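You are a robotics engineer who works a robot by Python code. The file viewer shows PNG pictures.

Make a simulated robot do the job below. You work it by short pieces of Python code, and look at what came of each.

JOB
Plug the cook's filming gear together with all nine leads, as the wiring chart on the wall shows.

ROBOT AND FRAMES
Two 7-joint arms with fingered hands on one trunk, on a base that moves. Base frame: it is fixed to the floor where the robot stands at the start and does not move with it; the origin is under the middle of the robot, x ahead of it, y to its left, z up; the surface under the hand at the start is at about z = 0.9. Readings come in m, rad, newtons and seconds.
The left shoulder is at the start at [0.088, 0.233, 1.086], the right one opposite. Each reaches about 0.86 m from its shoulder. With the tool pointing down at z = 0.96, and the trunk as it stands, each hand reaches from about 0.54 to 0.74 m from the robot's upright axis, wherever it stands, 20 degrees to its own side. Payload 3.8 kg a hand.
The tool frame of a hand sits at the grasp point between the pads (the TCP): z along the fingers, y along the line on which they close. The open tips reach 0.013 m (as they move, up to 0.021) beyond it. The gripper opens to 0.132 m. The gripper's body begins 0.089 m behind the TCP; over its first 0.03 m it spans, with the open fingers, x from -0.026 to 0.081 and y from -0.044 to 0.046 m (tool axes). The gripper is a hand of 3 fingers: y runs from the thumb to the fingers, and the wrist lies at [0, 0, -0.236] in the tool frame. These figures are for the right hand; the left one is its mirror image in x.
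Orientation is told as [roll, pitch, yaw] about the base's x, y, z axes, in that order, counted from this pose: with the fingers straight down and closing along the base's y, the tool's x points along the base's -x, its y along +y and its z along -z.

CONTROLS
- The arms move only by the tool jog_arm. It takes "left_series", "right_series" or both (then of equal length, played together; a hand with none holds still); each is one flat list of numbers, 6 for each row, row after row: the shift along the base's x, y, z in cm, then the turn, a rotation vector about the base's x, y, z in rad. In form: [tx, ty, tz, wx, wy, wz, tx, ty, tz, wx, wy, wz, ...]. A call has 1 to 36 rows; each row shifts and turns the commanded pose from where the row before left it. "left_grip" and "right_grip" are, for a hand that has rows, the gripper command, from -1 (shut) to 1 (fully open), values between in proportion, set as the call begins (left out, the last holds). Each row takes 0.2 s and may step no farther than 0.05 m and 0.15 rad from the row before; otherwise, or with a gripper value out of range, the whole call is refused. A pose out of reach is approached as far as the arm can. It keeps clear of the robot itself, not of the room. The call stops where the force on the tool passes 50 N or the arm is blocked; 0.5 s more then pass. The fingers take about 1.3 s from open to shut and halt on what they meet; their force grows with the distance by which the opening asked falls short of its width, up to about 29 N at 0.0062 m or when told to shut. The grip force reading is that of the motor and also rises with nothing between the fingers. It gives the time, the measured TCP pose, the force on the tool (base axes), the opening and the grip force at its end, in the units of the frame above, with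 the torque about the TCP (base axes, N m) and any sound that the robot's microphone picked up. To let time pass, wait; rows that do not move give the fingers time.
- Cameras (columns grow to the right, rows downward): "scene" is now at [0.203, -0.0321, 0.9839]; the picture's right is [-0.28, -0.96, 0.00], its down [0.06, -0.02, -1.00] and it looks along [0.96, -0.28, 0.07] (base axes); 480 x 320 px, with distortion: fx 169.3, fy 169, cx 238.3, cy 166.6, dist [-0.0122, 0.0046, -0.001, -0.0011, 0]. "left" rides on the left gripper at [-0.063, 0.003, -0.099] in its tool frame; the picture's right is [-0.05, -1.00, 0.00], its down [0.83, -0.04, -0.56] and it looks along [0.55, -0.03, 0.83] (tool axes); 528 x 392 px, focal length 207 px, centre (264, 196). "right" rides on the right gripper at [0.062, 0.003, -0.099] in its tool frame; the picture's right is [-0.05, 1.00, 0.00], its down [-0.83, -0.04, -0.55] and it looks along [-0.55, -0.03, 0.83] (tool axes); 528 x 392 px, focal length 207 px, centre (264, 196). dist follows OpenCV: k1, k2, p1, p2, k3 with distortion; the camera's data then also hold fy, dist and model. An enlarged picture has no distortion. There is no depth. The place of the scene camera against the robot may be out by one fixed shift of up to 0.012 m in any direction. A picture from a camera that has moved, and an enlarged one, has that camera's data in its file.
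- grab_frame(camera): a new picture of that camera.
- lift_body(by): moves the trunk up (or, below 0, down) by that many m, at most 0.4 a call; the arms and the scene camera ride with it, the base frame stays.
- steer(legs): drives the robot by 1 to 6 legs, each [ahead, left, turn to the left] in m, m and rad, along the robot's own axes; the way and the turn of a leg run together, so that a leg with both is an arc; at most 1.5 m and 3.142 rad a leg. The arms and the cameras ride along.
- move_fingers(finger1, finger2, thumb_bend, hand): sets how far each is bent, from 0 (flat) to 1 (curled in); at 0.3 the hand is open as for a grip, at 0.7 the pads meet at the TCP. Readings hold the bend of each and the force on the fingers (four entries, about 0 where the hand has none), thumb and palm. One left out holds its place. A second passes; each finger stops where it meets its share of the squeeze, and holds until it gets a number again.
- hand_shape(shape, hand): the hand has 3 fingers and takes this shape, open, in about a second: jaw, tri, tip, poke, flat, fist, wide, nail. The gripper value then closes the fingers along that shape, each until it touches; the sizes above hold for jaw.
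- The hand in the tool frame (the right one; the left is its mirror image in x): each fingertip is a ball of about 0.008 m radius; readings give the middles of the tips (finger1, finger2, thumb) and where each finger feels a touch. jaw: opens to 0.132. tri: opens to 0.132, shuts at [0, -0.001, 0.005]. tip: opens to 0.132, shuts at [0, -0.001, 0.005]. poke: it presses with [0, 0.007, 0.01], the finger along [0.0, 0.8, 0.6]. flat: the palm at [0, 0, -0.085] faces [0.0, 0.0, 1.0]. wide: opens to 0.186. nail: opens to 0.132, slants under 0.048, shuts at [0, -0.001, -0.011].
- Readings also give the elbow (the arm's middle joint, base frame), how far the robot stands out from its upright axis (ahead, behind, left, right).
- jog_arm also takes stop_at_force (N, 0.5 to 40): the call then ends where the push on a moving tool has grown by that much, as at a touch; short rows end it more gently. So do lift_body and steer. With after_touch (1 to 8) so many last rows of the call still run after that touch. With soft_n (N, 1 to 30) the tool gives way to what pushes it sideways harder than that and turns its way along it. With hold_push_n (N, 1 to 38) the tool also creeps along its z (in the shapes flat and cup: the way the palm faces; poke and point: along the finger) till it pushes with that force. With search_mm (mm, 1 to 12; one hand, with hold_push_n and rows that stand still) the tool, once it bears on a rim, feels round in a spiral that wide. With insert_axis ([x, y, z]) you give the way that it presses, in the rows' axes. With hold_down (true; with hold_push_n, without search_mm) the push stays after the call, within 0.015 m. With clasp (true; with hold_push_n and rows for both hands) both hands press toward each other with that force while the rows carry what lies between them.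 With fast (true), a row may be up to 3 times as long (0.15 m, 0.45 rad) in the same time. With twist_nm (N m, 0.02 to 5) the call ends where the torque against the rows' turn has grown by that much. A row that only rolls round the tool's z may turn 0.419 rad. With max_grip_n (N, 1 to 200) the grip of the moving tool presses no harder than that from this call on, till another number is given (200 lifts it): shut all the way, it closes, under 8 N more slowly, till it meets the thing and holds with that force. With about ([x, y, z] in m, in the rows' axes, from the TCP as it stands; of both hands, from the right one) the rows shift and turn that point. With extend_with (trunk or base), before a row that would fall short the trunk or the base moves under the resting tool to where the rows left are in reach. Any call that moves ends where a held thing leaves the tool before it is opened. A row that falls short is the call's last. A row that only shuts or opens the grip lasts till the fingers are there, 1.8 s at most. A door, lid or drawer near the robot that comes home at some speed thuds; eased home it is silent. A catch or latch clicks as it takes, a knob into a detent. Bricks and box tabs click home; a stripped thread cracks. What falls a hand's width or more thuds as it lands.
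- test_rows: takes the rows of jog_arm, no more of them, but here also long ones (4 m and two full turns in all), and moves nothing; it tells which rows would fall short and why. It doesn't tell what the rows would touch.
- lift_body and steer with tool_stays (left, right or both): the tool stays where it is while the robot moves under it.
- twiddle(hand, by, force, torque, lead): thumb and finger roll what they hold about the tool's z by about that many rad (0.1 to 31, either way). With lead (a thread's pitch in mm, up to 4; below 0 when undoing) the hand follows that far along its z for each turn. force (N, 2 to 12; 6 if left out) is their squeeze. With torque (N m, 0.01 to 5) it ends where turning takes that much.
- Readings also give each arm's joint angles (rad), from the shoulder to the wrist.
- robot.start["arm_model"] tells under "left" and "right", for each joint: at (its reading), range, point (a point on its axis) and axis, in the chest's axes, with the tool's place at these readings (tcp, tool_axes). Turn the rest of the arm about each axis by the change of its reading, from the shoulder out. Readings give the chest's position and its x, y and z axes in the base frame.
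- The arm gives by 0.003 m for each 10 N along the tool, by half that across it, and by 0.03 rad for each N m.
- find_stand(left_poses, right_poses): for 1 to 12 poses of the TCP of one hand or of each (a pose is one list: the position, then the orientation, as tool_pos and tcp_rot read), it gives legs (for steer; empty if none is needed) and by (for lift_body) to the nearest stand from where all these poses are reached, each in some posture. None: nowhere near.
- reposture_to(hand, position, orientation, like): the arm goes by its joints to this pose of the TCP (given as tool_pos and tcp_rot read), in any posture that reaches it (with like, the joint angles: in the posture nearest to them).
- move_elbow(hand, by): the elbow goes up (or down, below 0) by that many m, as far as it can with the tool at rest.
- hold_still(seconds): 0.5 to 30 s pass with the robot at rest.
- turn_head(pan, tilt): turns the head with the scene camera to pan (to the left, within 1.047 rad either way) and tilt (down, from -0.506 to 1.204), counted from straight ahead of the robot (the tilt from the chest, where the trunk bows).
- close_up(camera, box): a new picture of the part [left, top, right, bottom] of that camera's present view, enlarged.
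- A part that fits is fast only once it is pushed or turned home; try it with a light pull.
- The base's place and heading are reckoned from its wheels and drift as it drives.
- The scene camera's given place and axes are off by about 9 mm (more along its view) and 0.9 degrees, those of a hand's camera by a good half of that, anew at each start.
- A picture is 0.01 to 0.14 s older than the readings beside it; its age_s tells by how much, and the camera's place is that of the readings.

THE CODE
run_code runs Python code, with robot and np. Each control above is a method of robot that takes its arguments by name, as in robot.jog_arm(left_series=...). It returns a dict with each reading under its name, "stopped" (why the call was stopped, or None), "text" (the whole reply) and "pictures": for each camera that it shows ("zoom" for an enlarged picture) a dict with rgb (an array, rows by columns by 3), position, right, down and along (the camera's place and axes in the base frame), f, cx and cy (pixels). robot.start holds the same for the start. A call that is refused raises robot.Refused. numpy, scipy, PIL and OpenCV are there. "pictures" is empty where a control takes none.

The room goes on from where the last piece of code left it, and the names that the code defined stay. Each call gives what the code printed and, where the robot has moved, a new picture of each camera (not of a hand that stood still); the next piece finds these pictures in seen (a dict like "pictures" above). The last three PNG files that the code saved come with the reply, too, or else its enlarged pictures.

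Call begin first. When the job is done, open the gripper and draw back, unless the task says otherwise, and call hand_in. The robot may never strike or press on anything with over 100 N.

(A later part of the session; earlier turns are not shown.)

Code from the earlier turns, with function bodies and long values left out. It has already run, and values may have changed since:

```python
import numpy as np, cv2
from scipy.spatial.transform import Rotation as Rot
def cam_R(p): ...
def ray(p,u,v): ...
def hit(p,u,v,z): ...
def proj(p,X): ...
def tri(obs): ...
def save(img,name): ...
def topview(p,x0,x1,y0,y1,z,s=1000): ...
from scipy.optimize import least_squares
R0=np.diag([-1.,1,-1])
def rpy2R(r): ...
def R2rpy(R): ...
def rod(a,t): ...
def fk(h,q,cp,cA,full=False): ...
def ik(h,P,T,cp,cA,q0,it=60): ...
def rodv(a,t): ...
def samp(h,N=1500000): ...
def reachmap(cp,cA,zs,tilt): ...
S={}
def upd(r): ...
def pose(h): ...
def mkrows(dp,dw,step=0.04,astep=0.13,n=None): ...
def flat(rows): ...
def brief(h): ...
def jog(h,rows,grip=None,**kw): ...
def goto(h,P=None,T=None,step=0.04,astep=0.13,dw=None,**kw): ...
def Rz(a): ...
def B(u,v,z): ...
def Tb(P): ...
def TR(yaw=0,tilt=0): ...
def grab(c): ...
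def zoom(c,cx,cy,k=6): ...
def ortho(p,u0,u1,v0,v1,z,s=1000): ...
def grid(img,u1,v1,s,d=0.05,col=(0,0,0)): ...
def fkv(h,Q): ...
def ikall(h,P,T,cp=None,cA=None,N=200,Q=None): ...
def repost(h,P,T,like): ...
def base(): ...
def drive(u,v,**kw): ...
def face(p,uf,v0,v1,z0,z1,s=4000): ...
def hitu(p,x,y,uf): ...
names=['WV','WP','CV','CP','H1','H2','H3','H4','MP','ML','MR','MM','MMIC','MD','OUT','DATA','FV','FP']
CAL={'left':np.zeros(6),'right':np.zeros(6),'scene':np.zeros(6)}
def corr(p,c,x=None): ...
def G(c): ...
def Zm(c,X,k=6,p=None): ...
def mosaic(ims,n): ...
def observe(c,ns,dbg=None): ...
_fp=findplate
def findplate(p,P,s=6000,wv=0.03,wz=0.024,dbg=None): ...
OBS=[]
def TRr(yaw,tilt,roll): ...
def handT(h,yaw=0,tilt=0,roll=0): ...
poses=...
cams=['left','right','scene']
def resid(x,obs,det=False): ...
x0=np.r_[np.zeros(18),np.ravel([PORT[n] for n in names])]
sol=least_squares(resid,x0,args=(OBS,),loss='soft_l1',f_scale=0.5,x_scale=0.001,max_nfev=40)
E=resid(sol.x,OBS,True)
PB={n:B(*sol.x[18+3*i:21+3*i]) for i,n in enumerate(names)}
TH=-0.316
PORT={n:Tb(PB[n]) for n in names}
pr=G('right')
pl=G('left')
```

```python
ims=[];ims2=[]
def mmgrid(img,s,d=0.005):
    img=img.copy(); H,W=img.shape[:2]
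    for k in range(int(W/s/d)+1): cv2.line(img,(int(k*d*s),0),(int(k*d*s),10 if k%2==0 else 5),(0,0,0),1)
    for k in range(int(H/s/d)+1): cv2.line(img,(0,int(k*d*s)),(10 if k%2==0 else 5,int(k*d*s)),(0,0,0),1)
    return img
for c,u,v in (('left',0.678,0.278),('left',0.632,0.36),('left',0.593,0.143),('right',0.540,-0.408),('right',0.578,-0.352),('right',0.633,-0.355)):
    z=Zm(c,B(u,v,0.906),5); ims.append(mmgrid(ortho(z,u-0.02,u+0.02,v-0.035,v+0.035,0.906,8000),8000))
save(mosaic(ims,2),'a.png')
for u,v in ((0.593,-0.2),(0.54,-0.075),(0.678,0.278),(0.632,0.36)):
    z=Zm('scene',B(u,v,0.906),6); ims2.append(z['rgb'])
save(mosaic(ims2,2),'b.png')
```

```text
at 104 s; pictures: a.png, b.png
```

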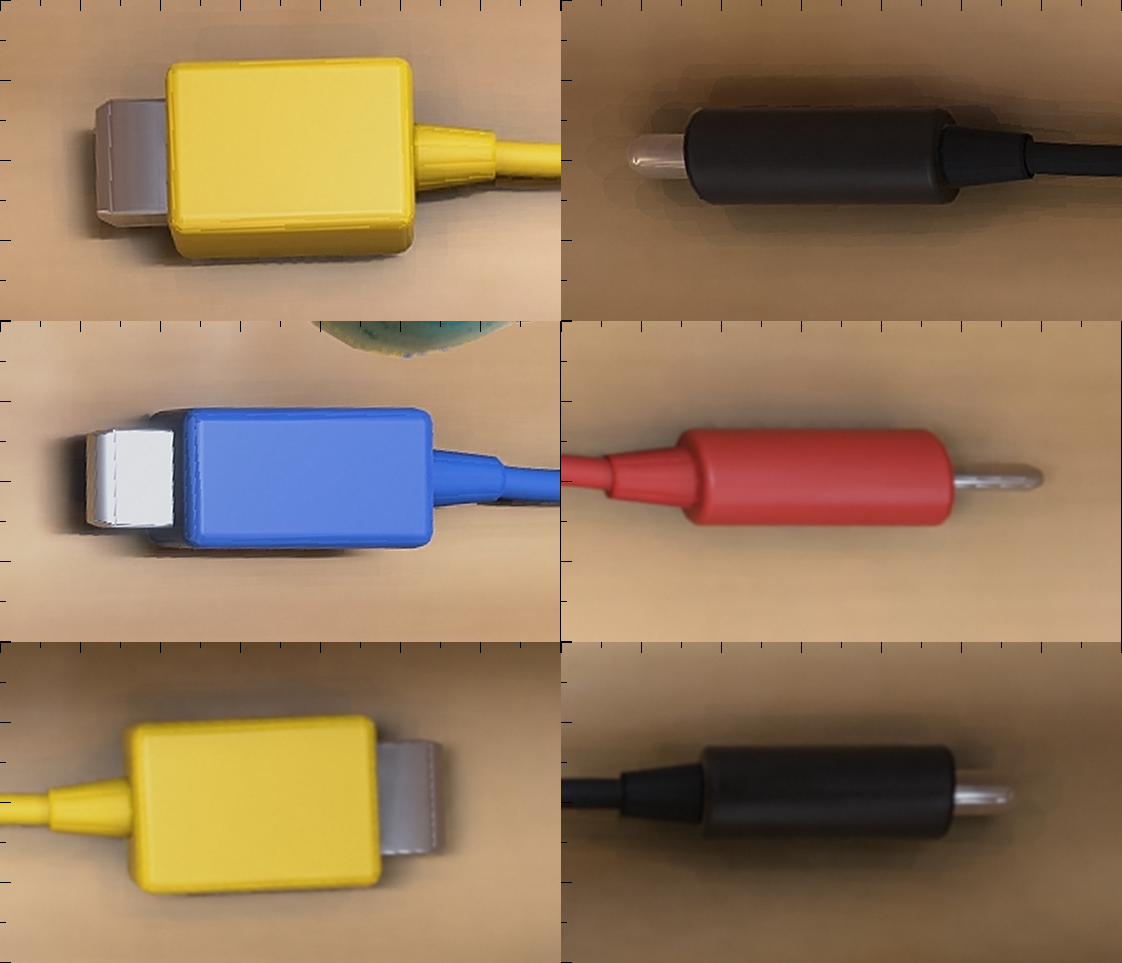

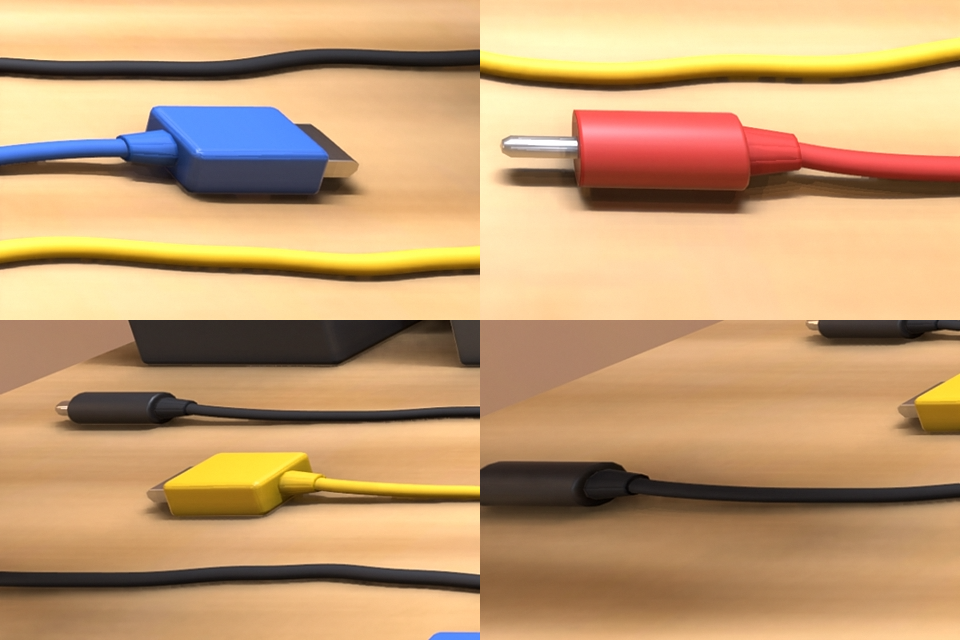

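```python
goto('left',B(0.58,0.33,1.12),handT('left',0,0))
goto('right',B(0.62,-0.31,1.10),handT('right',0,0))
goto('right',B(0.66,-0.05,1.10),handT('right',0,0)); brief('right')
upd(robot.turn_head(pan=0,tilt=0.0))
def toolview(p,h,x=0,y0=-0.09,y1=0.09,z0=-0.10,z1=0.03,s=3000,lines=True):
    P,T=pose(h)
    ys=y1-np.arange(int((y1-y0)*s))/s; zs=z0+np.arange(int((z1-z0)*s))/s
    Z,Y=np.meshgrid(zs,ys,indexing='ij')
    X=np.stack([np.full_like(Z,x),Y,Z],-1)@T.T+P
    uv=proj(p,X).astype(np.float32); img=cv2.remap(p['rgb'],uv[...,0],uv[...,1],cv2.INTER_CUBIC)
    if lines:
        for y in np.arange(-0.1,0.101,0.01):
            for z in np.arange(-0.1,0.031,0.01):
                cv2.circle(img,(int(round((y1-y)*s)),int(round((z-z0)*s))),2 if abs(y)<1e-6 or abs(z)<1e-6 else 1,(255,255,0),-1)
        for f in S[h+'_fingertips']: cv2.circle(img,(int((y1-f[1])*s),int((f[2]-z0)*s)),int(0.008*s),(255,0,0),1)
    return img
ims=[]
for f,t in ((0.64,0.64),(0.70,0.58),(0.76,0.52),(0.82,0.46)):
    r=upd(robot.move_fingers(finger1=f,finger2=f,thumb_bend=t,hand='right')); upd(robot.hold_still(seconds=0.5))
    print(f,t,S['right_bend'],S['right_fingertips'],S['right_finger_gap'])
    z=Zm('scene',pose('right')[0]+[0,0,0.035],3.5); ims.append(toolview(z,'right'))
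save(mosaic(ims,2),'a.png')
```

```text
right p [ 0.6107 -0.2557  1.1019] rot [-0.001, -0.003, -0.318] F [0.7, 0.3, -0.3] gap 0.1321 q [2.217, 0.705, -1.785, 1.374, 2.185, -1.412, -0.564] stop None
0.64 0.64 [0.64, 0.64, 0.65] [[0.0127, 0.0179, 0.0051], [-0.0125, 0.0179, 0.005], [-0.0001, -0.0194, 0.0038]] 0.0239
0.7 0.58 [0.7, 0.7, 0.57] [[0.0117, 0.0077, 0.0051], [-0.0117, 0.0078, 0.0052], [0.0002, -0.0315, 0.0052]] 0.0257
0.76 0.52 [0.76, 0.76, 0.52] [[0.0124, -0.0017, -0.002], [-0.0121, -0.0018, -0.0016], [0.0002, -0.0386, 0.0044]] 0.0241
0.82 0.46 [0.82, 0.82, 0.4] [[0.0112, -0.0108, -0.0116], [-0.012, -0.0106, -0.0114], [0.0, -0.0409, 0.0026]] 0.0203
at 116 s; pictures: scene, right, left, a.png
```

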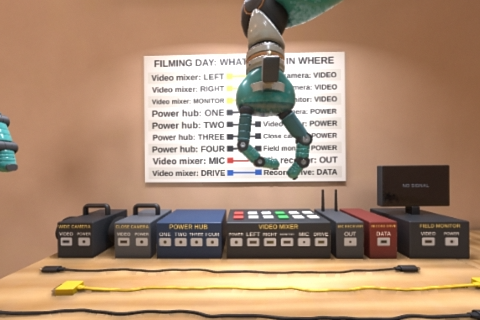

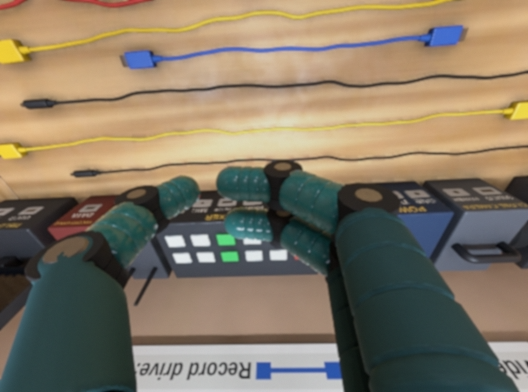

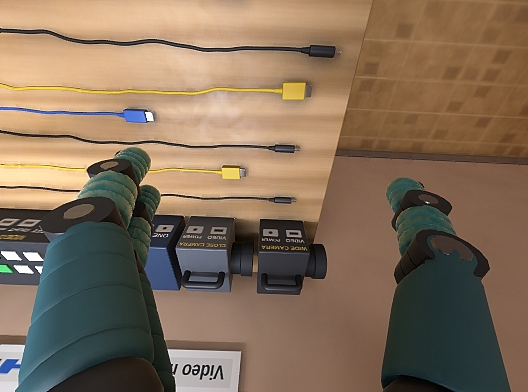

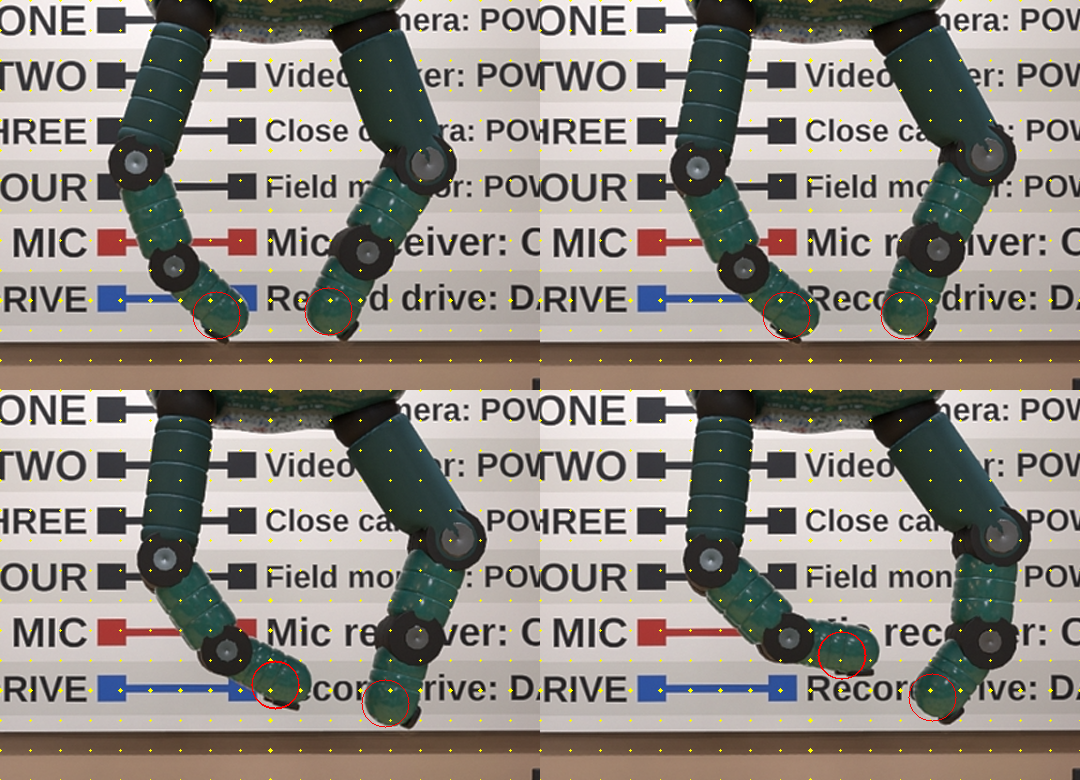

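```python
upd(robot.hand_shape(shape='jaw',hand='right'))
goto('right',B(0.62,-0.31,1.10),handT('right',0,0))
upd(robot.turn_head(pan=0.6,tilt=0.4))
PL={'black':dict(w=0.012,h=0.012,tip=0.009,L=0.031),'red':dict(w=0.012,h=0.012,tip=0.014,L=0.031),'yellow':dict(w=0.021,h=0.011,tip=0.009,L=0.030),'blue':dict(w=0.017,h=0.010,tip=0.012,L=0.030)}
ZT=0.900
def colmask(img,col):
    hsv=cv2.cvtColor(cv2.GaussianBlur(img,(0,0),1.2),cv2.COLOR_RGB2HSV).astype(int); H,Sa,V=hsv[...,0],hsv[...,1],hsv[...,2]
    r,g,b=[img[...,i].astype(int) for i in range(3)]
    if col=='yellow': m=(H>=19)&(H<=35)&(Sa>150)&(V>60)
    if col=='red': m=((H<=5)|(H>=170))&(Sa>120)&(V>50)
    if col=='blue': m=(H>=100)&(H<=125)&(Sa>90)&(V>50)
    if col=='black': m=(V<95)&(cv2.GaussianBlur((r-b).astype(np.float32),(0,0),1.5)<14)&(cv2.GaussianBlur((g-r).astype(np.float32),(0,0),1.5)<9)&(V>0)
    return m.astype(np.uint8)
def disc(n): return cv2.getStructuringElement(cv2.MORPH_ELLIPSE,(int(n)|1,int(n)|1))
def locate(c,col,u,v,ang,k=3.5,R=0.04,s=5000,name='loc.png'):
    zc=ZT+PL[col]['h']/2
    z=Zm(c,B(u,v,zc),k); img=ortho(z,u-R,u+R,v-R,v+R,zc,s)
    m=cv2.morphologyEx(colmask(img,col),cv2.MORPH_CLOSE,disc(0.002*s))
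    m=cv2.morphologyEx(m,cv2.MORPH_OPEN,disc((0.0098 if PL[col]['w']<0.013 else 0.012)*s))
    cs,_=cv2.findContours(m,cv2.RETR_EXTERNAL,cv2.CHAIN_APPROX_NONE)
    out=None
    if cs:
        cc=min(cs,key=lambda c:np.linalg.norm(c[:,0].mean(0)-R*s)); (cx,cy),(w,h),a=cv2.minAreaRect(cc)
        box=cv2.boxPoints(((cx,cy),(w,h),a)); e=box[1]-box[0]; e2=box[2]-box[1]
        if np.linalg.norm(e2)>np.linalg.norm(e): e=e2
        an=np.arctan2(-e[0],-e[1])
        an=ang+((an-ang+np.pi/2)%np.pi-np.pi/2)
        out=np.array([u+R-cy/s,v+R-cx/s,an])
        cv2.polylines(img,[box.astype(np.int32)],True,(0,255,0),1)
        cv2.arrowedLine(img,(int(cx),int(cy)),(int(cx-np.sin(an)*0.03*s),int(cy-np.cos(an)*0.03*s)),(255,0,255),1)
        print('plug',out,'size',round(max(w,h)/s,4),round(min(w,h)/s,4))
    save(grid(img,u+R,v+R,s,0.01),name); return out
goto('left',B(0.69,0.36,1.0),handT('left',np.pi/2)); brief('left')
upd(robot.hold_still(seconds=0.5))
pg=locate('left','black',0.73,0.37,np.pi/2)
```

```text
left p [0.767  0.1279 1.0002] rot [-0.008, 0.004, -1.889] F [0.0, -0.5, 0.4] gap 0.1319 q [1.984, 1.227, -2.004, 1.353, 2.056, -1.286, 0.321] stop None
plug [0.7301 0.3662 1.58  ] size 0.0348 0.0111
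at 124 s; pictures: scene, right, left, loc.png
```

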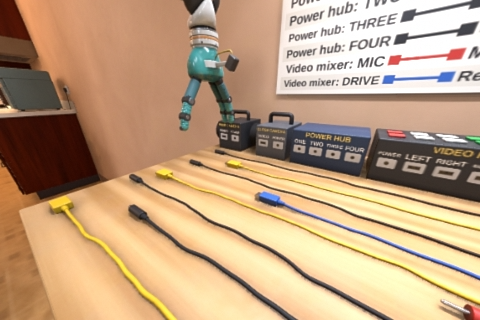

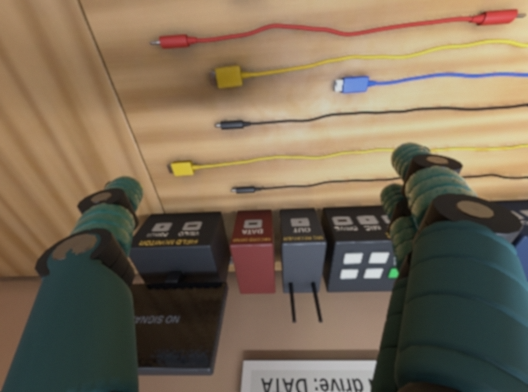

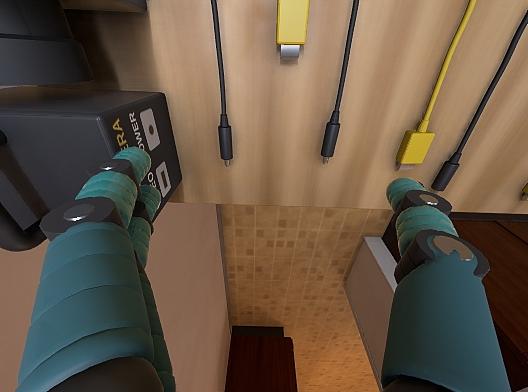

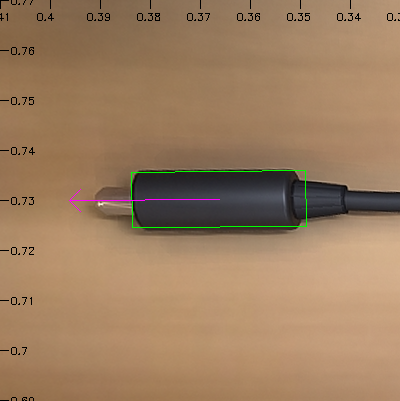

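```python
def fine(h,P,T,n=2,tol=0.0006,**kw):
    for i in range(n):
        p,t=pose(h); e=np.linalg.norm(P-p); a=np.linalg.norm(Rot.from_matrix(T@t.T).as_rotvec())
        if e<tol and a<0.005: break
        r=goto(h,P,T,step=0.03,**kw)
        if r['stopped']: print('STOP',r['stopped']); break
def tp(h): return Tb(pose(h)[0])
def Ft(h): return Tb(S[h+'_force'])
T=handT('left',np.pi/2)
fine('left',B(0.679,0.367,0.935),T); print(tp('left'))
r=jog('left',mkrows([0,0,-0.03],[0,0,0],step=0.002),stop_at_force=2.5); print(r['stopped'],tp('left'),Ft('left'),S['left_finger forces'],S['left_fingertips'])
```

```text
[0.678  0.3683 0.9349]
stopped in row 14 (left hand): the force on the tool changed by as much as was asked; the commanded pose now lies on the row's line, as far along as the tool got [0.6813 0.369  0.9119] [0.3838 0.7568 1.2   ] [0.3, 0.1, 0.1, 0.0, 0.9, 0.0] [[-0.0117, 0.074, 0.0046], [0.012, 0.0742, 0.005], [0.0004, -0.0754, 0.0046]]
at 129 s; pictures: scene, left
```

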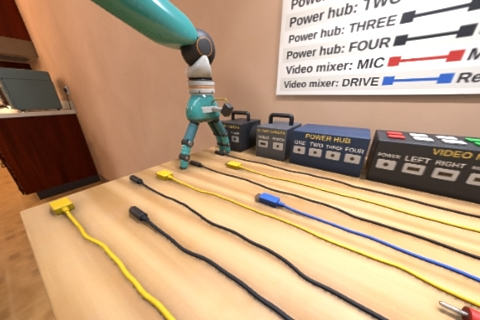

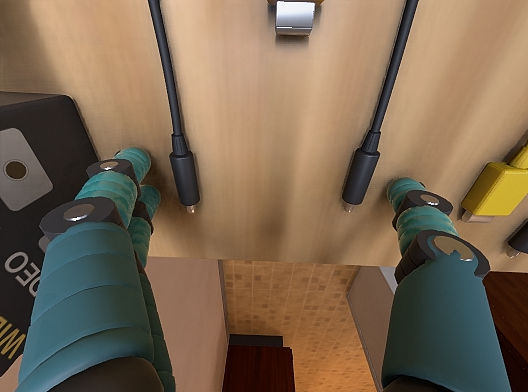

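```python
def mv(h,du=0,dv=0,dz=0,step=0.02,dw=(0,0,0),**kw):
    return jog(h,mkrows(B(du,dv,dz),B(*dw),step),**kw)
mv('left',dz=0.002); print(tp('left'))
r=mv('left',du=-0.029,step=0.004); print(r['stopped'],tp('left'),Ft('left'))
mv('left',du=0.004); mv('left',dz=0.04)
upd(robot.hold_still(seconds=0.5)); print(tp('left'))
pg=locate('left','black',0.712,0.367,np.pi/2,k=2.5)
```

```text
[0.68   0.3687 0.9137]
None [0.6519 0.3691 0.9147] [0.1901 0.0622 0.8   ]
[0.6567 0.3699 0.9542]
plug [0.7141 0.3654 1.6352] size 0.0365 0.012
at 134 s; pictures: scene, left, loc.png
```

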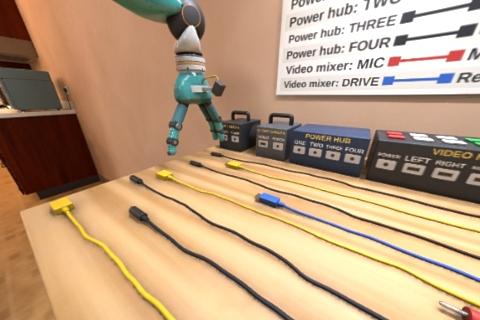

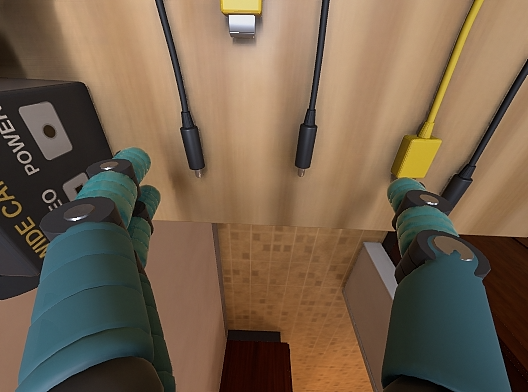

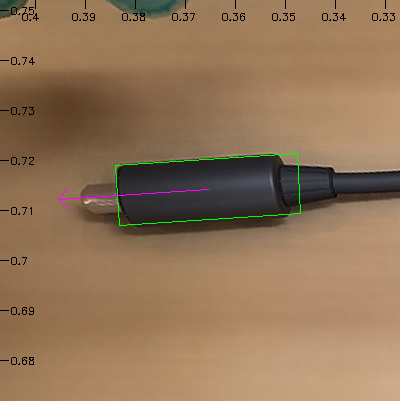

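```python
def gv(gap): return -1+2*gap/0.132
def setgap(h,gap,**kw): return jog(h,[[0]*6],grip=gv(gap),**kw)
def hs(h): print(h,'tcp',tp(h),'F',Ft(h).round(1),'gap',S[h+'_finger_gap'],'grip',S[h+'_gripper_force'],'ff',S[h+'_finger forces'],'tips',S[h+'_fingertips'],S.get('stopped'))
def descend(h,col,pg,back=0.005,extra=0.012):
    d=np.array([np.cos(pg[2]),np.sin(pg[2])]); c=pg[:2]-back*d; T=handT(h,pg[2])
    setgap(h,PL[col]['w']+extra)
    fine(h,B(*c,max(tp(h)[2],0.935)),T,n=1)
    fine(h,B(*c,0.922),T,n=3); 
    r=jog(h,mkrows([0,0,-0.014],[0,0,0],step=0.002),stop_at_force=2.5)
    zt=tp(h)[2]; print('touch z',zt,bool(r['stopped']))
    fine(h,B(*c,zt+0.0005),T,n=2); print('err',tp(h)[:2]-c); hs(h)
pg=np.array([0.714,0.3665,1.63])
descend('left','black',pg)
z=Zm('left',pose('left')[0],2.5); save(z['rgb'][::-1,::-1],'a.png')
```

```text
touch z 0.9143 True
err [ 0.0002 -0.0005]
left tcp [0.7145 0.361  0.9143] F [-0.9  0.6  0.2] gap 0.025 grip 0.0 ff [0.0, 0.0, 0.0, 0.0, 0.0, 0.1] tips [[-0.0126, 0.02, 0.0056], [0.012, 0.0195, 0.0052], [-0.0002, -0.0211, 0.004]] None
at 142 s; pictures: scene, left, a.png
```

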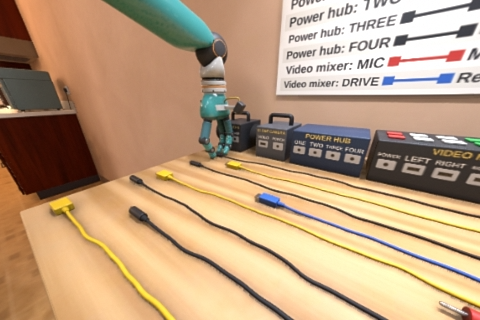

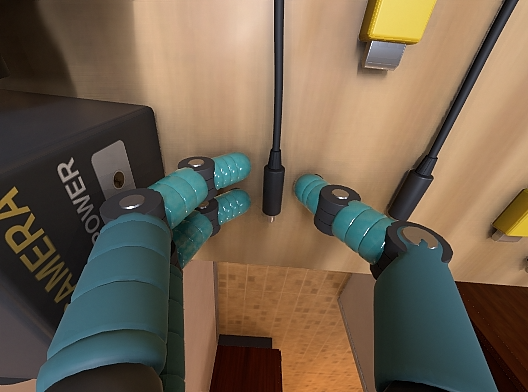

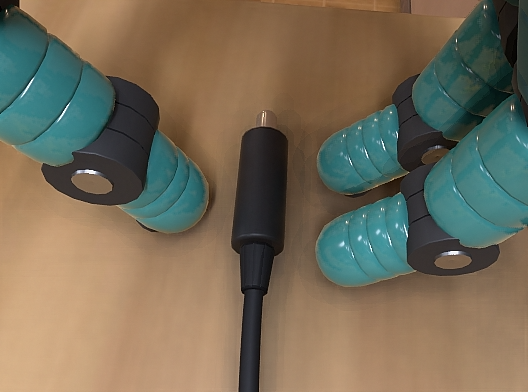

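```python
r=jog('left',[[0]*6],grip=-1,max_grip_n=15); hs('left'); print(r['text'])
a=Zm('left',pose('left')[0],2.5)['rgb'][::-1,::-1]
r=mv('left',dz=0.03,step=0.008); hs('left')
b=Zm('left',pose('left')[0],2.5)['rgb'][::-1,::-1]
save(np.hstack([a,b]),'a.png')
save(Zm('scene',pose('left')[0],6)['rgb'],'b.png')
```

```text
left tcp [0.7145 0.3605 0.9141] F [ 0.5 -0.5  0.2] gap 0.0072 grip 15.3 ff [6.2, 6.0, 0.0, 0.1, 12.7, 0.0] tips [[-0.0124, 0.0102, 0.0042], [0.0121, 0.0095, 0.0048], [-0.0002, -0.0118, 0.0037]] None
time_s: 143.5
left_tool_pos: [0.7911, 0.1206, 0.9141]
left_tcp_rot: [0.003, -0.005, -1.824]
left_force: [0.3, -0.6, 0.2]
left_mean force: [-0.16, 0.05, 0.35]
left_moment: [-0.02, 0.0, 0.01]
left_finger_gap: 0.0072
left_gripper_force: 15.3
left_shape: jaw
left_bend: [0.69, 0.69, 0.68]
left_finger forces: [6.2, 6.0, 0.0, 0.1, 12.7, 0.0]
left_fingertips: [[-0.0124, 0.0102, 0.0042], [0.0121, 0.0095, 0.0048], [-0.0002, -0.0118, 0.0037]]
left_touch: [[-0.0088, 0.005, 0.0055], [0.0106, 0.0036, 0.0066], [0.0005, -0.006, 0.0056]]
left_joint angles: [1.78, 1.098, -1.979, 1.203, 2.053, -1.145, 0.335]
left_elbow: [0.5432, 0.2561, 1.2587]
right_tool_pos: [0.4963, -0.4813, 1.0983]
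right_tcp_rot: [-0.004, 0.004, -0.317]
right_force: [-0.2, -0.5, -0.4]
right_mean force: [0.06, -0.04, 0.08]
right_moment: [-0.01, 0.03, 0.02]
right_finger_gap: 0.1321
right_gripper_force: 0.2
right_shape: jaw
right_bend: [0.3, 0.3, 0.28]
right_finger forces: [0.0, 0.0, 0.0, 0.1, 0.0, 0.1]
right_fingertips: [[0.0126, 0.075, 0.0054], [-0.0117, 0.0746, 0.0047], [0.0003, -0.0746, 0.0032]]
right_joint angles: [2.234, 1.37, -1.923, 1.758, 2.056, -1.45, -0.852]
right_elbow: [0.2143, -0.5704, 1.3613]
left joints allow a turn about the tool's z of: [3.316, -2.793]
trunk travel left (down, up): [-0.476, 0.005]
robot x, y, heading: [0.1524, -0.0761, -0.284]
stands out: [0.61, 0.28, 0.503, 0.54]
chest position: [0.1397, -0.0709, 1.1789]
chest axes: [[0.9485, -0.2799, -0.1485], [0.283, 0.9591, 0.0], [0.1424, -0.042, 0.9889]]
head pan, tilt: [0.6, 0.398]
left tcp [0.7154 0.3604 0.9467] F [ 0.9  0.4 -0.1] gap 0.0065 grip 15.3 ff [6.3, 5.9, 0.0, 0.0, 12.2, 0.1] tips [[-0.0124, 0.0102, 0.0042], [0.0121, 0.0095, 0.0048], [-0.0002, -0.0118, 0.0037]] None
at 145 s; pictures: scene, left, a.png, b.png
```

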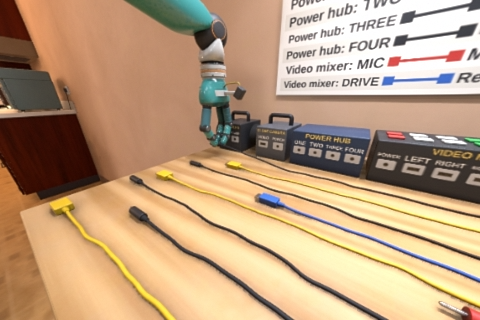

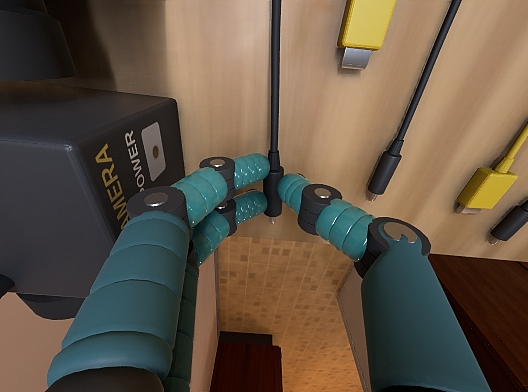

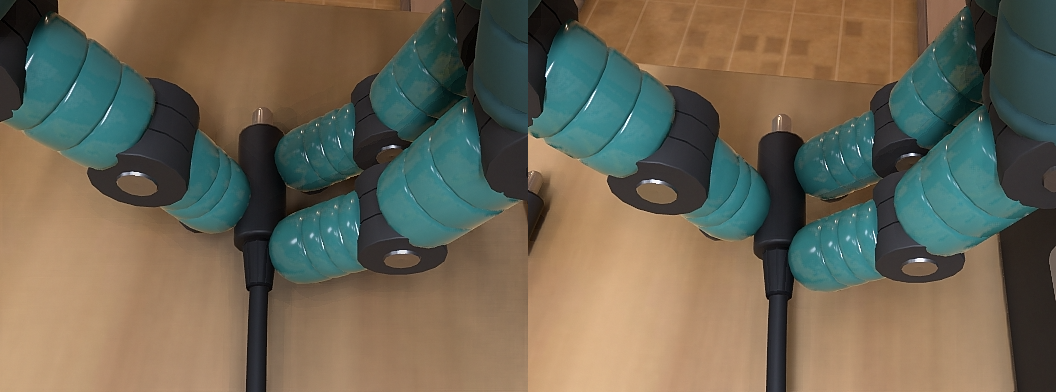

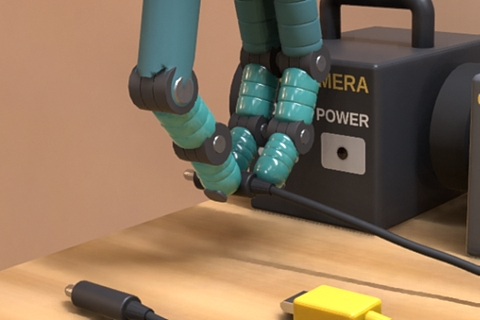

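```python
def planeview(p,h,ax,val,xr,yr,s=8000):
    # ax='side': plane tool y=val, horizontal= forward f, vertical= tool z ; 'top': plane tool z=val
    P,T=pose(h); sg=-1 if h=='right' else 1
    fw=T[:,0]*sg; dn=T[:,2]; lf=np.cross(-dn,fw)
    a=xr[0]+np.arange(int((xr[1]-xr[0])*s))/s; b=yr[0]+np.arange(int((yr[1]-yr[0])*s))/s
    Bb,A=np.meshgrid(b,a,indexing='ij')
    if ax=='side': X=P+A[...,None]*fw+Bb[...,None]*dn+val*lf
    else: X=P+A[...,None]*fw-Bb[...,None]*lf+val*dn
    uv=proj(p,X).astype(np.float32); img=cv2.remap(p['rgb'],uv[...,0],uv[...,1],cv2.INTER_CUBIC)
    img=(255*(img/255.)**0.7).astype(np.uint8)
    for x in np.arange(np.ceil(xr[0]/.005)*.005,xr[1],0.005):
        for y in np.arange(np.ceil(yr[0]/.005)*.005,yr[1],0.005):
            cv2.circle(img,(int(round((x-xr[0])*s)),int(round((y-yr[0])*s))),1,(0,255,0),-1)
        cv2.putText(img,'%d'%round(x*1000),(int((x-xr[0])*s)-6,10),0,0.33,(0,255,0),1)
    for y in np.arange(np.ceil(yr[0]/.005)*.005,yr[1],0.005): cv2.putText(img,'%d'%round(y*1000),(0,int((y-yr[0])*s)+4),0,0.33,(0,255,0),1)
    return img
def look(X):
    ps=G('scene'); b=base(); d=Tb(X)-Tb(ps['position'])
    upd(robot.turn_head(pan=float(np.clip(np.arctan2(d[1],d[0])-b[2],-1.0,1.0)),tilt=float(np.clip(np.arctan2(-d[2],np.hypot(d[0],d[1])),-0.4,1.1))))
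def inspect(h,zp=0.007,name='insp.png'):
    look(pose(h)[0]); upd(robot.hold_still(seconds=0.5)); P,T=pose(h)
    zs=Zm('scene',P+T[:,2]*0.005,6); zh=Zm(h,P+T[:,2]*0.005,3.2)
    save(np.vstack([planeview(zs,h,'side',0,(-0.035,0.045),(-0.015,0.025),10000),planeview(zh,h,'top',zp,(-0.035,0.045),(-0.02,0.02),10000)]),name); return zs,zh
goto('left',B(0.68,0.22,0.985),handT('left',2.1),step=0.02); hs('left')
zs,zh=inspect('left')
```

```text
left tcp [0.6801 0.2206 0.9829] F [-1.2  0.4  0.2] gap 0.0064 grip 15.3 ff [6.2, 5.9, 0.1, 0.1, 12.1, 0.0] tips [[-0.0124, 0.0102, 0.0042], [0.0121, 0.0095, 0.0048], [-0.0002, -0.0118, 0.0037]] None
at 148 s; pictures: scene, left, insp.png
```

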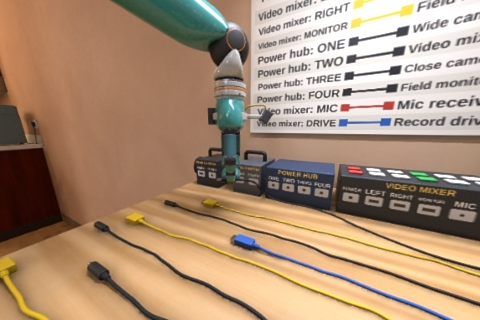

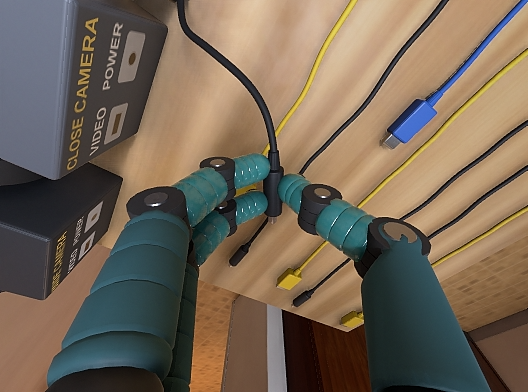

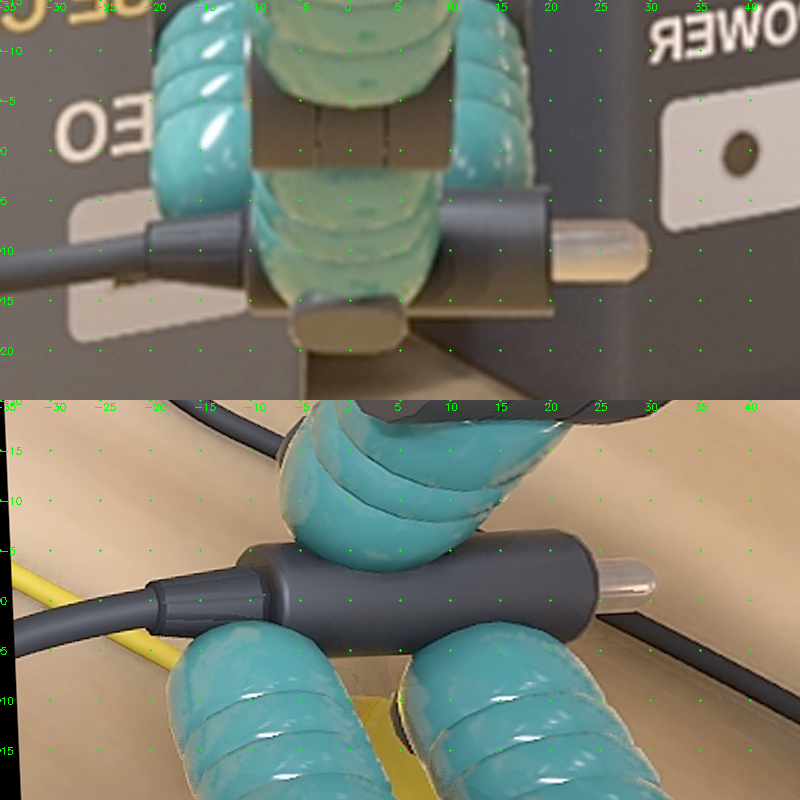

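```python
def hframe(h,T):
    sg=-1 if h=='right' else 1
    fw=T[:,0]*sg; dn=T[:,2]; return np.array([fw,np.cross(-dn,fw),dn]).T
TIP={}
def tipT(h):
    P,T=pose(h); return Tb(P+hframe(h,T)@TIP[h]['o'])
def totip(h,X,T=None,n=3,step=0.02,tol=0.0005,**kw):
    if T is None: T=TIP[h]['T']
    P=B(*X)-hframe(h,T)@TIP[h]['o']
    if np.linalg.norm(P-pose(h)[0])>0.02: goto(h,P,T,step=step,**kw)
    fine(h,P,T,n=n,tol=tol,**kw)
def portview(h,n,name='pv.png',k=4,upd_port=True,s=12000):
    P=PORT[n]; z=Zm(h,B(*P),k); r=_fp(z,P)
    if r is not None: print('plate',r[0],'size',round(r[1],4),round(r[2],4),'vs map',((r[0]-P)*1000).round(1))
    img=face(z,P[0],P[1]-0.025,P[1]+0.025,P[2]-0.022,P[2]+0.016,s); img=(255*(img/255.)**0.7).astype(np.uint8)
    for dv in np.arange(-0.025,0.0251,0.005):
        for dz in np.arange(-0.02,0.0151,0.005): cv2.circle(img,(int(round((0.025-dv)*s)),int(round((0.016-dz)*s))),1 if abs(dv)+abs(dz)>1e-6 else 2,(0,255,0),-1)
    q=hitu(z,*proj(z,B(*tipT(h))),P[0]); cv2.drawMarker(img,(int((P[1]+0.025-q[1])*s),int((P[2]+0.016-q[2])*s)),(255,0,0),0,9,1)
    save(img,name); return r
TIP['left']=dict(o=np.array([0.0295,0.002,0.0083]),T=handT('left',-0.05))
goto('left',B(0.70,0.215,0.97),TIP['left']['T'],step=0.02); hs('left')
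totip('left',PORT['CP']-[0.012,0,0]); upd(robot.hold_still(seconds=0.5)); print(tipT('left'),PORT['CP'])
r=portview('left','CP')
```

```text
left tcp [0.6982 0.2158 0.9704] F [ 0.5  0.4 -0.8] gap 0.0055 grip 15.2 ff [6.3, 5.3, 0.0, 0.0, 11.7, 0.1] tips [[-0.0111, 0.0093, 0.0055], [0.0116, 0.0081, 0.0047], [-0.0006, -0.0121, 0.0046]] None
[0.7679 0.2128 0.9407] [0.7799 0.213  0.9391]
plate [0.7799 0.215  0.9386] size 0.0283 0.0192 vs map [ 0.   2.  -0.4]
at 155 s; pictures: scene, left, pv.png
```

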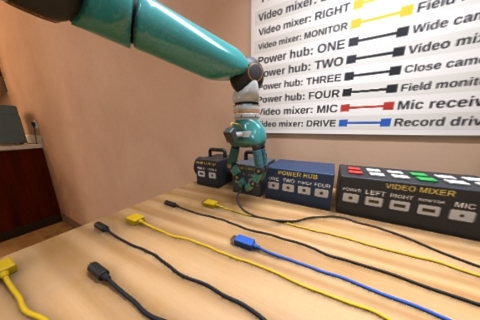

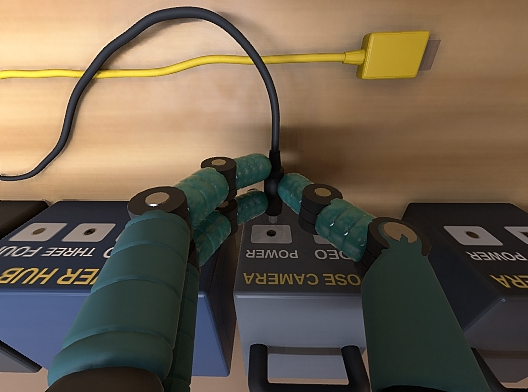

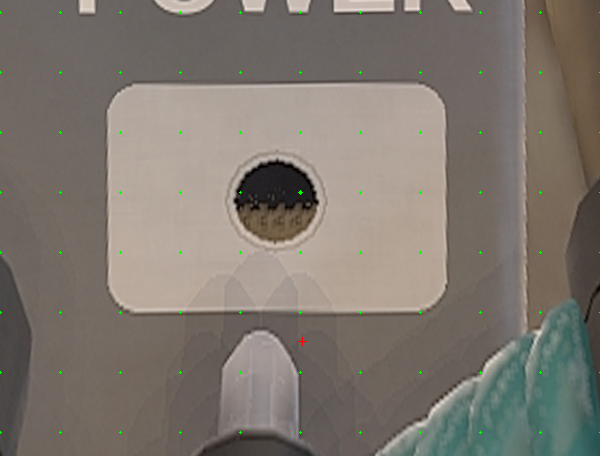

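```python
def topv(h,zp=0.008,name='insp.png'):
    P,T=pose(h); zh=Zm(h,P+T[:,2]*0.005,3.2)
    img=planeview(zh,h,'top',zp,(-0.035,0.045),(-0.02,0.02),10000); save(img,name); return img
topv('left'); hs('left'); print(S['left_touch'])
```

```text
left tcp [0.7384 0.2123 0.9491] F [ 0.5  0.1 -1. ] gap 0.0054 grip 14.6 ff [6.4, 5.2, 0.1, 0.1, 11.7, 0.1] tips [[-0.0111, 0.0093, 0.0055], [0.0116, 0.0081, 0.0047], [-0.0006, -0.0121, 0.0046]] None
[[-0.0101, 0.0055, 0.0071], [0.0107, 0.0037, 0.0066], [0.0005, -0.0062, 0.007]]
at 155 s; pictures: insp.png
```

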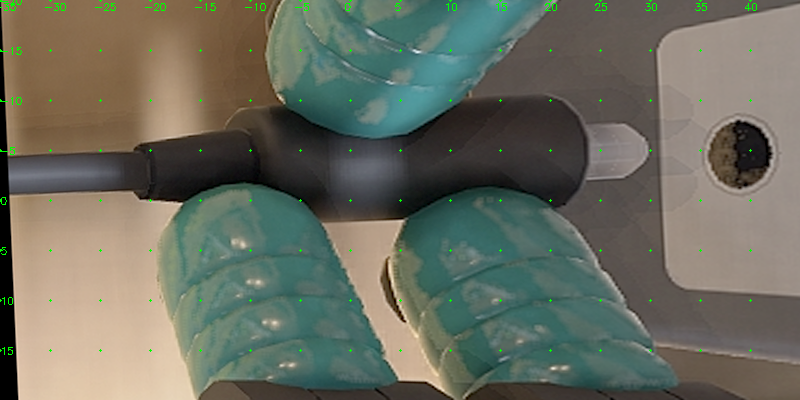

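```python
for i in range(5):
    P,T=pose('left'); p=grab('left'); z=zoom('left',264,196,3.2)
    print(tp('left'),S['left_tcp_rot'],'cam in tool',T.T@(p['position']-P),T.T@(z['position']-P),T.T@p['along'],T.T@p['right'],z['cx'],z['cy'],z['f'])
    upd(robot.hold_still(seconds=0.5 if i<3 else 2))
```

```text
[0.7384 0.2123 0.9491] [0.008, -0.002, 2.779] cam in tool [-0.0631  0.0019 -0.0981] [-0.0631  0.0019 -0.0981] [ 0.5551 -0.0304  0.8312] [-0.0525 -0.9986 -0.0015] 264.0 196.0 662.0
[0.7384 0.2122 0.9491] [0.008, -0.002, 2.779] cam in tool [-0.0631  0.0019 -0.0981] [-0.0631  0.0019 -0.0981] [ 0.5551 -0.0304  0.8312] [-0.0523 -0.9986 -0.0016] 264.0 196.0 662.0
[0.7383 0.2122 0.9491] [0.008, -0.002, 2.779] cam in tool [-0.063   0.0018 -0.0981] [-0.063   0.0018 -0.0981] [ 0.5552 -0.0303  0.8312] [-0.0522 -0.9986 -0.0016] 264.0 196.0 662.0
[0.7384 0.2122 0.9491] [0.008, -0.002, 2.779] cam in tool [-0.0631  0.0019 -0.0982] [-0.0631  0.0019 -0.0982] [ 0.5552 -0.0303  0.8312] [-0.0523 -0.9986 -0.0016] 264.0 196.0 662.0
[0.7384 0.2122 0.9491] [0.008, -0.002, 2.779] cam in tool [-0.0631  0.0019 -0.0982] [-0.0631  0.0019 -0.0982] [ 0.5552 -0.0303  0.8312] [-0.0523 -0.9986 -0.0016] 264.0 196.0 662.0
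at 161 s; pictures: scene, 438_zoom.png, 441_zoom.png, 444_zoom.png
```

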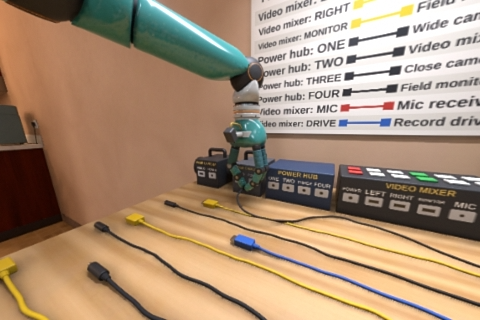

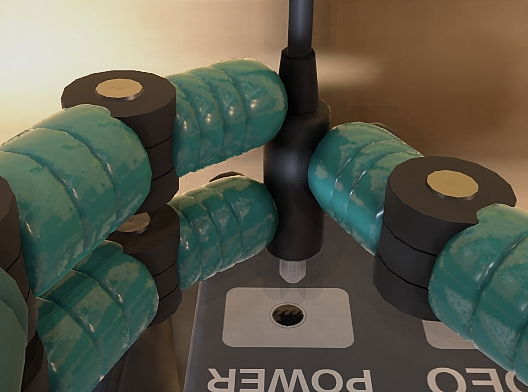

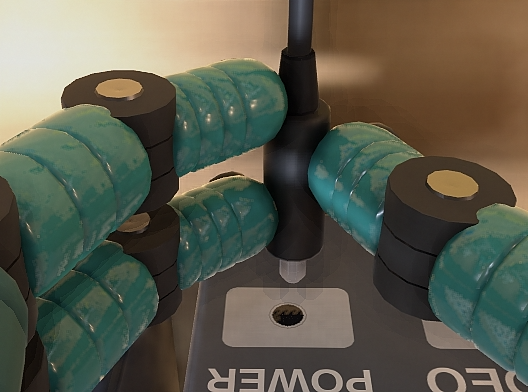

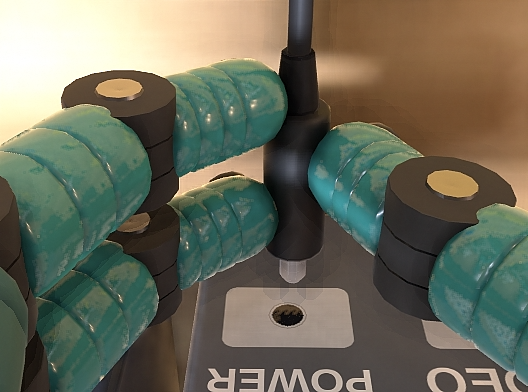

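```python
LOG={'left':[],'right':[]}
def logmount(h,p):
    P,T=pose(h); LOG[h].append((T.T@(p['position']-P),cam_R(p)@T))
for d in ((0,0,0),(-0.003,0,0),(0,0.003,0),(0,0,0.003),(0.003,0,0),(0,-0.003,0),(0,0,-0.003)):
    mv('left',*d); upd(robot.hold_still(seconds=0.5))
    z=Zm('left',B(*PORT['CP']),4); logmount('left',z['raw']); logmount('right',grab('right')); r=_fp(z,PORT['CP'])
    print(d,'tool',tp('left'),'cam',Tb(z['position']),'plate',r[0] if r else None,LOG['left'][-1][0],LOG['right'][-1][0])
save(z['rgb'][::-1,::-1],'a.png')
```

```text
(0, 0, 0) tool [0.7384 0.2122 0.9491] cam [0.6772 0.213  1.0476] plate [0.7799 0.215  0.9387] [-0.0631  0.0019 -0.0981] [ 0.0624  0.0031 -0.0991]
(-0.003, 0, 0) tool [0.7362 0.2119 0.9486] cam [0.6762 0.2125 1.0466] plate [0.7799 0.2142 0.9391] [-0.0619  0.002  -0.0976] [ 0.0624  0.0031 -0.0991]
(0, 0.003, 0) tool [0.7356 0.2141 0.9476] cam [0.6757 0.2151 1.0473] plate [0.7799 0.2143 0.9411] [-0.0618  0.0016 -0.0993] [ 0.0624  0.0031 -0.0991]
(0, 0, 0.003) tool [0.7361 0.2142 0.9488] cam [0.6758 0.2144 1.0482] plate [0.7799 0.2133 0.9396] [-0.0622  0.0024 -0.099 ] [ 0.0624  0.0031 -0.0991]
(0.003, 0, 0) tool [0.7409 0.2145 0.9497] cam [0.6784 0.2148 1.0489] plate [0.7799 0.2139 0.9395] [-0.0644  0.0025 -0.0988] [ 0.0623  0.003  -0.099 ]
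(0, -0.003, 0) tool [0.7393 0.2114 0.9502] cam [0.6794 0.2116 1.0485] plate [0.7799 0.214  0.9408] [-0.0618  0.0024 -0.0979] [ 0.0623  0.003  -0.099 ]
(0, 0, -0.003) tool [0.7397 0.211  0.9467] cam [0.6804 0.2114 1.0466] plate [0.7799 0.2141 0.9403] [-0.0613  0.0022 -0.0995] [ 0.0623  0.003  -0.099 ]
at 168 s; pictures: scene, a.png
```

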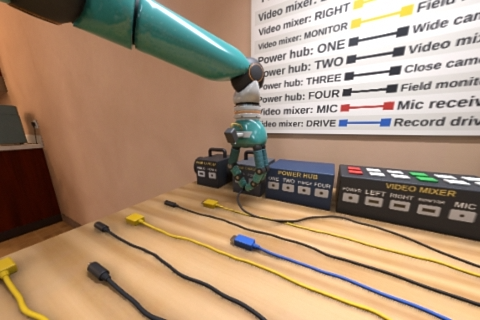

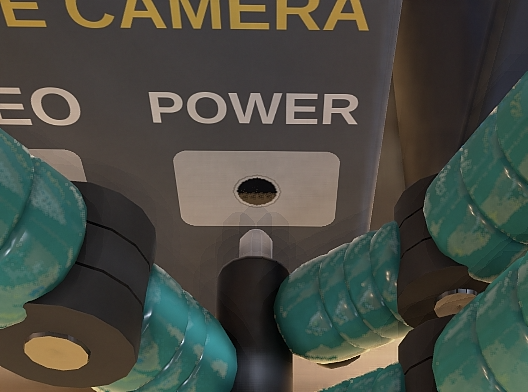

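```python
def ortn(R):
    U,_,Vt=np.linalg.svd(R); return U@Vt
al=np.array([0.5547,-0.030,0.8315]); ri=np.array([-0.052,-0.9986,-0.0005])
ML=ortn(np.array([ri,np.cross(al,ri),al]))
al2=al*[-1,1,1]; ri2=np.array([-0.052,0.9986,0.0005])
MOUNT={'left':(np.array([-0.0626,0.0028,-0.099]),ML),'right':(np.array([0.0624,0.0028,-0.099]),ortn(np.array([ri2,np.cross(al2,ri2),al2])))}
print(np.mean([x[1] for x in LOG['left']],0),ML,LOG['right'][0][1],MOUNT['right'][1],sep='\n')
def fixcam(p,c):
    if c=='scene': return corr(p,c)
    o,M=MOUNT[c]; T2=ortn(cam_R(p).T@M); P2=np.array(p['position'])-T2@o
    P1,T1=pose(c)
    if np.linalg.norm(P1-P2)<0.003: P,T=(P1+P2)/2,ortn(T1+T2)
    else: P,T=P2,T2
    q=dict(p); q['position']=P+T@o; q['right'],q['down'],q['along']=M@T.T
    q=corr(q,c); q['tool']=(P,T); return q
def G(c): return fixcam(grab(c),c)
def Zm(c,X,k=6,p=None):
    if p is None: p=G(c)
    uv=proj(p,X); return fixcam(zoom(c,uv[0],uv[1],k),c)
def planeview(p,h,ax,val,xr,yr,s=8000):
    P,T=p.get('tool',pose(h)) if p['cam']==h else pose(h)
    fw,lf,dn=hframe(h,T).T
    a=xr[0]+np.arange(int((xr[1]-xr[0])*s))/s; b=yr[0]+np.arange(int((yr[1]-yr[0])*s))/s
    Bb,A=np.meshgrid(b,a,indexing='ij')
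    if ax=='side': X=P+A[...,None]*fw+Bb[...,None]*dn+val*lf
    else: X=P+A[...,None]*fw-Bb[...,None]*lf+val*dn
    uv=proj(p,X).astype(np.float32); img=cv2.remap(p['rgb'],uv[...,0],uv[...,1],cv2.INTER_CUBIC)
    img=(255*(img/255.)**0.7).astype(np.uint8)
    for x in np.arange(np.ceil(xr[0]/.005)*.005,xr[1],0.005):
        for y in np.arange(np.ceil(yr[0]/.005)*.005,yr[1],0.005):
            cv2.circle(img,(int(round((x-xr[0])*s)),int(round((y-yr[0])*s))),1,(0,255,0),-1)
        cv2.putText(img,'%d'%round(x*1000),(int((x-xr[0])*s)-6,10),0,0.33,(0,255,0),1)
    for y in np.arange(np.ceil(yr[0]/.005)*.005,yr[1],0.005): cv2.putText(img,'%d'%round(y*1000*(1 if ax=='side' else -1)),(0,int((y-yr[0])*s)+4),0,0.33,(0,255,0),1)
    return img
def portview(h,n,name='pv.png',k=4,s=12000):
    P=PORT[n]; z=Zm(h,B(*P),k); r=_fp(z,P); Pt,Tt=z['tool']; tip=Tb(Pt+hframe(h,Tt)@TIP[h]['o'])
    d=None
    if r is not None:
        d=r[0]-tip; print('plate',r[0],'size',round(r[1],4),round(r[2],4),'hole-tip mm',(d*1000).round(1))
    else: print('no plate; map-tip mm',((P-tip)*1000).round(1))
    img=face(z,P[0],P[1]-0.025,P[1]+0.025,P[2]-0.022,P[2]+0.016,s); img=(255*(img/255.)**0.7).astype(np.uint8)
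    for dv in np.arange(-0.025,0.0251,0.005):
        for dz in np.arange(-0.02,0.0151,0.005): cv2.circle(img,(int(round((0.025-dv)*s)),int(round((0.016-dz)*s))),1 if abs(dv)+abs(dz)>1e-6 else 2,(0,255,0),-1)
    q=hitu(z,*proj(z,B(*tip)),P[0]); cv2.drawMarker(img,(int((P[1]+0.025-q[1])*s),int((P[2]+0.016-q[2])*s)),(255,0,0),0,9,1)
    if name: save(img,name)
    return d
topv('left'); d=portview('left','CP')
```

```text
[[-0.0517 -0.9987 -0.0007]
 [ 0.8299 -0.0426 -0.5564]
 [ 0.5556 -0.0294  0.8309]]
[[-0.0522 -0.9986 -0.0008]
 [ 0.8304 -0.043  -0.5555]
 [ 0.5547 -0.0297  0.8315]]
[[-0.0523  0.9987  0.0005]
 [-0.8304 -0.0433 -0.5557]
 [-0.5548 -0.0295  0.8314]]
[[-0.0522  0.9986  0.0008]
 [-0.8304 -0.043  -0.5555]
 [-0.5547 -0.0297  0.8315]]
plate [0.7799 0.2139 0.9393] size 0.0282 0.0192 hole-tip mm [9.9 2.1 0.7]
at 168 s; pictures: insp.png, pv.png
```

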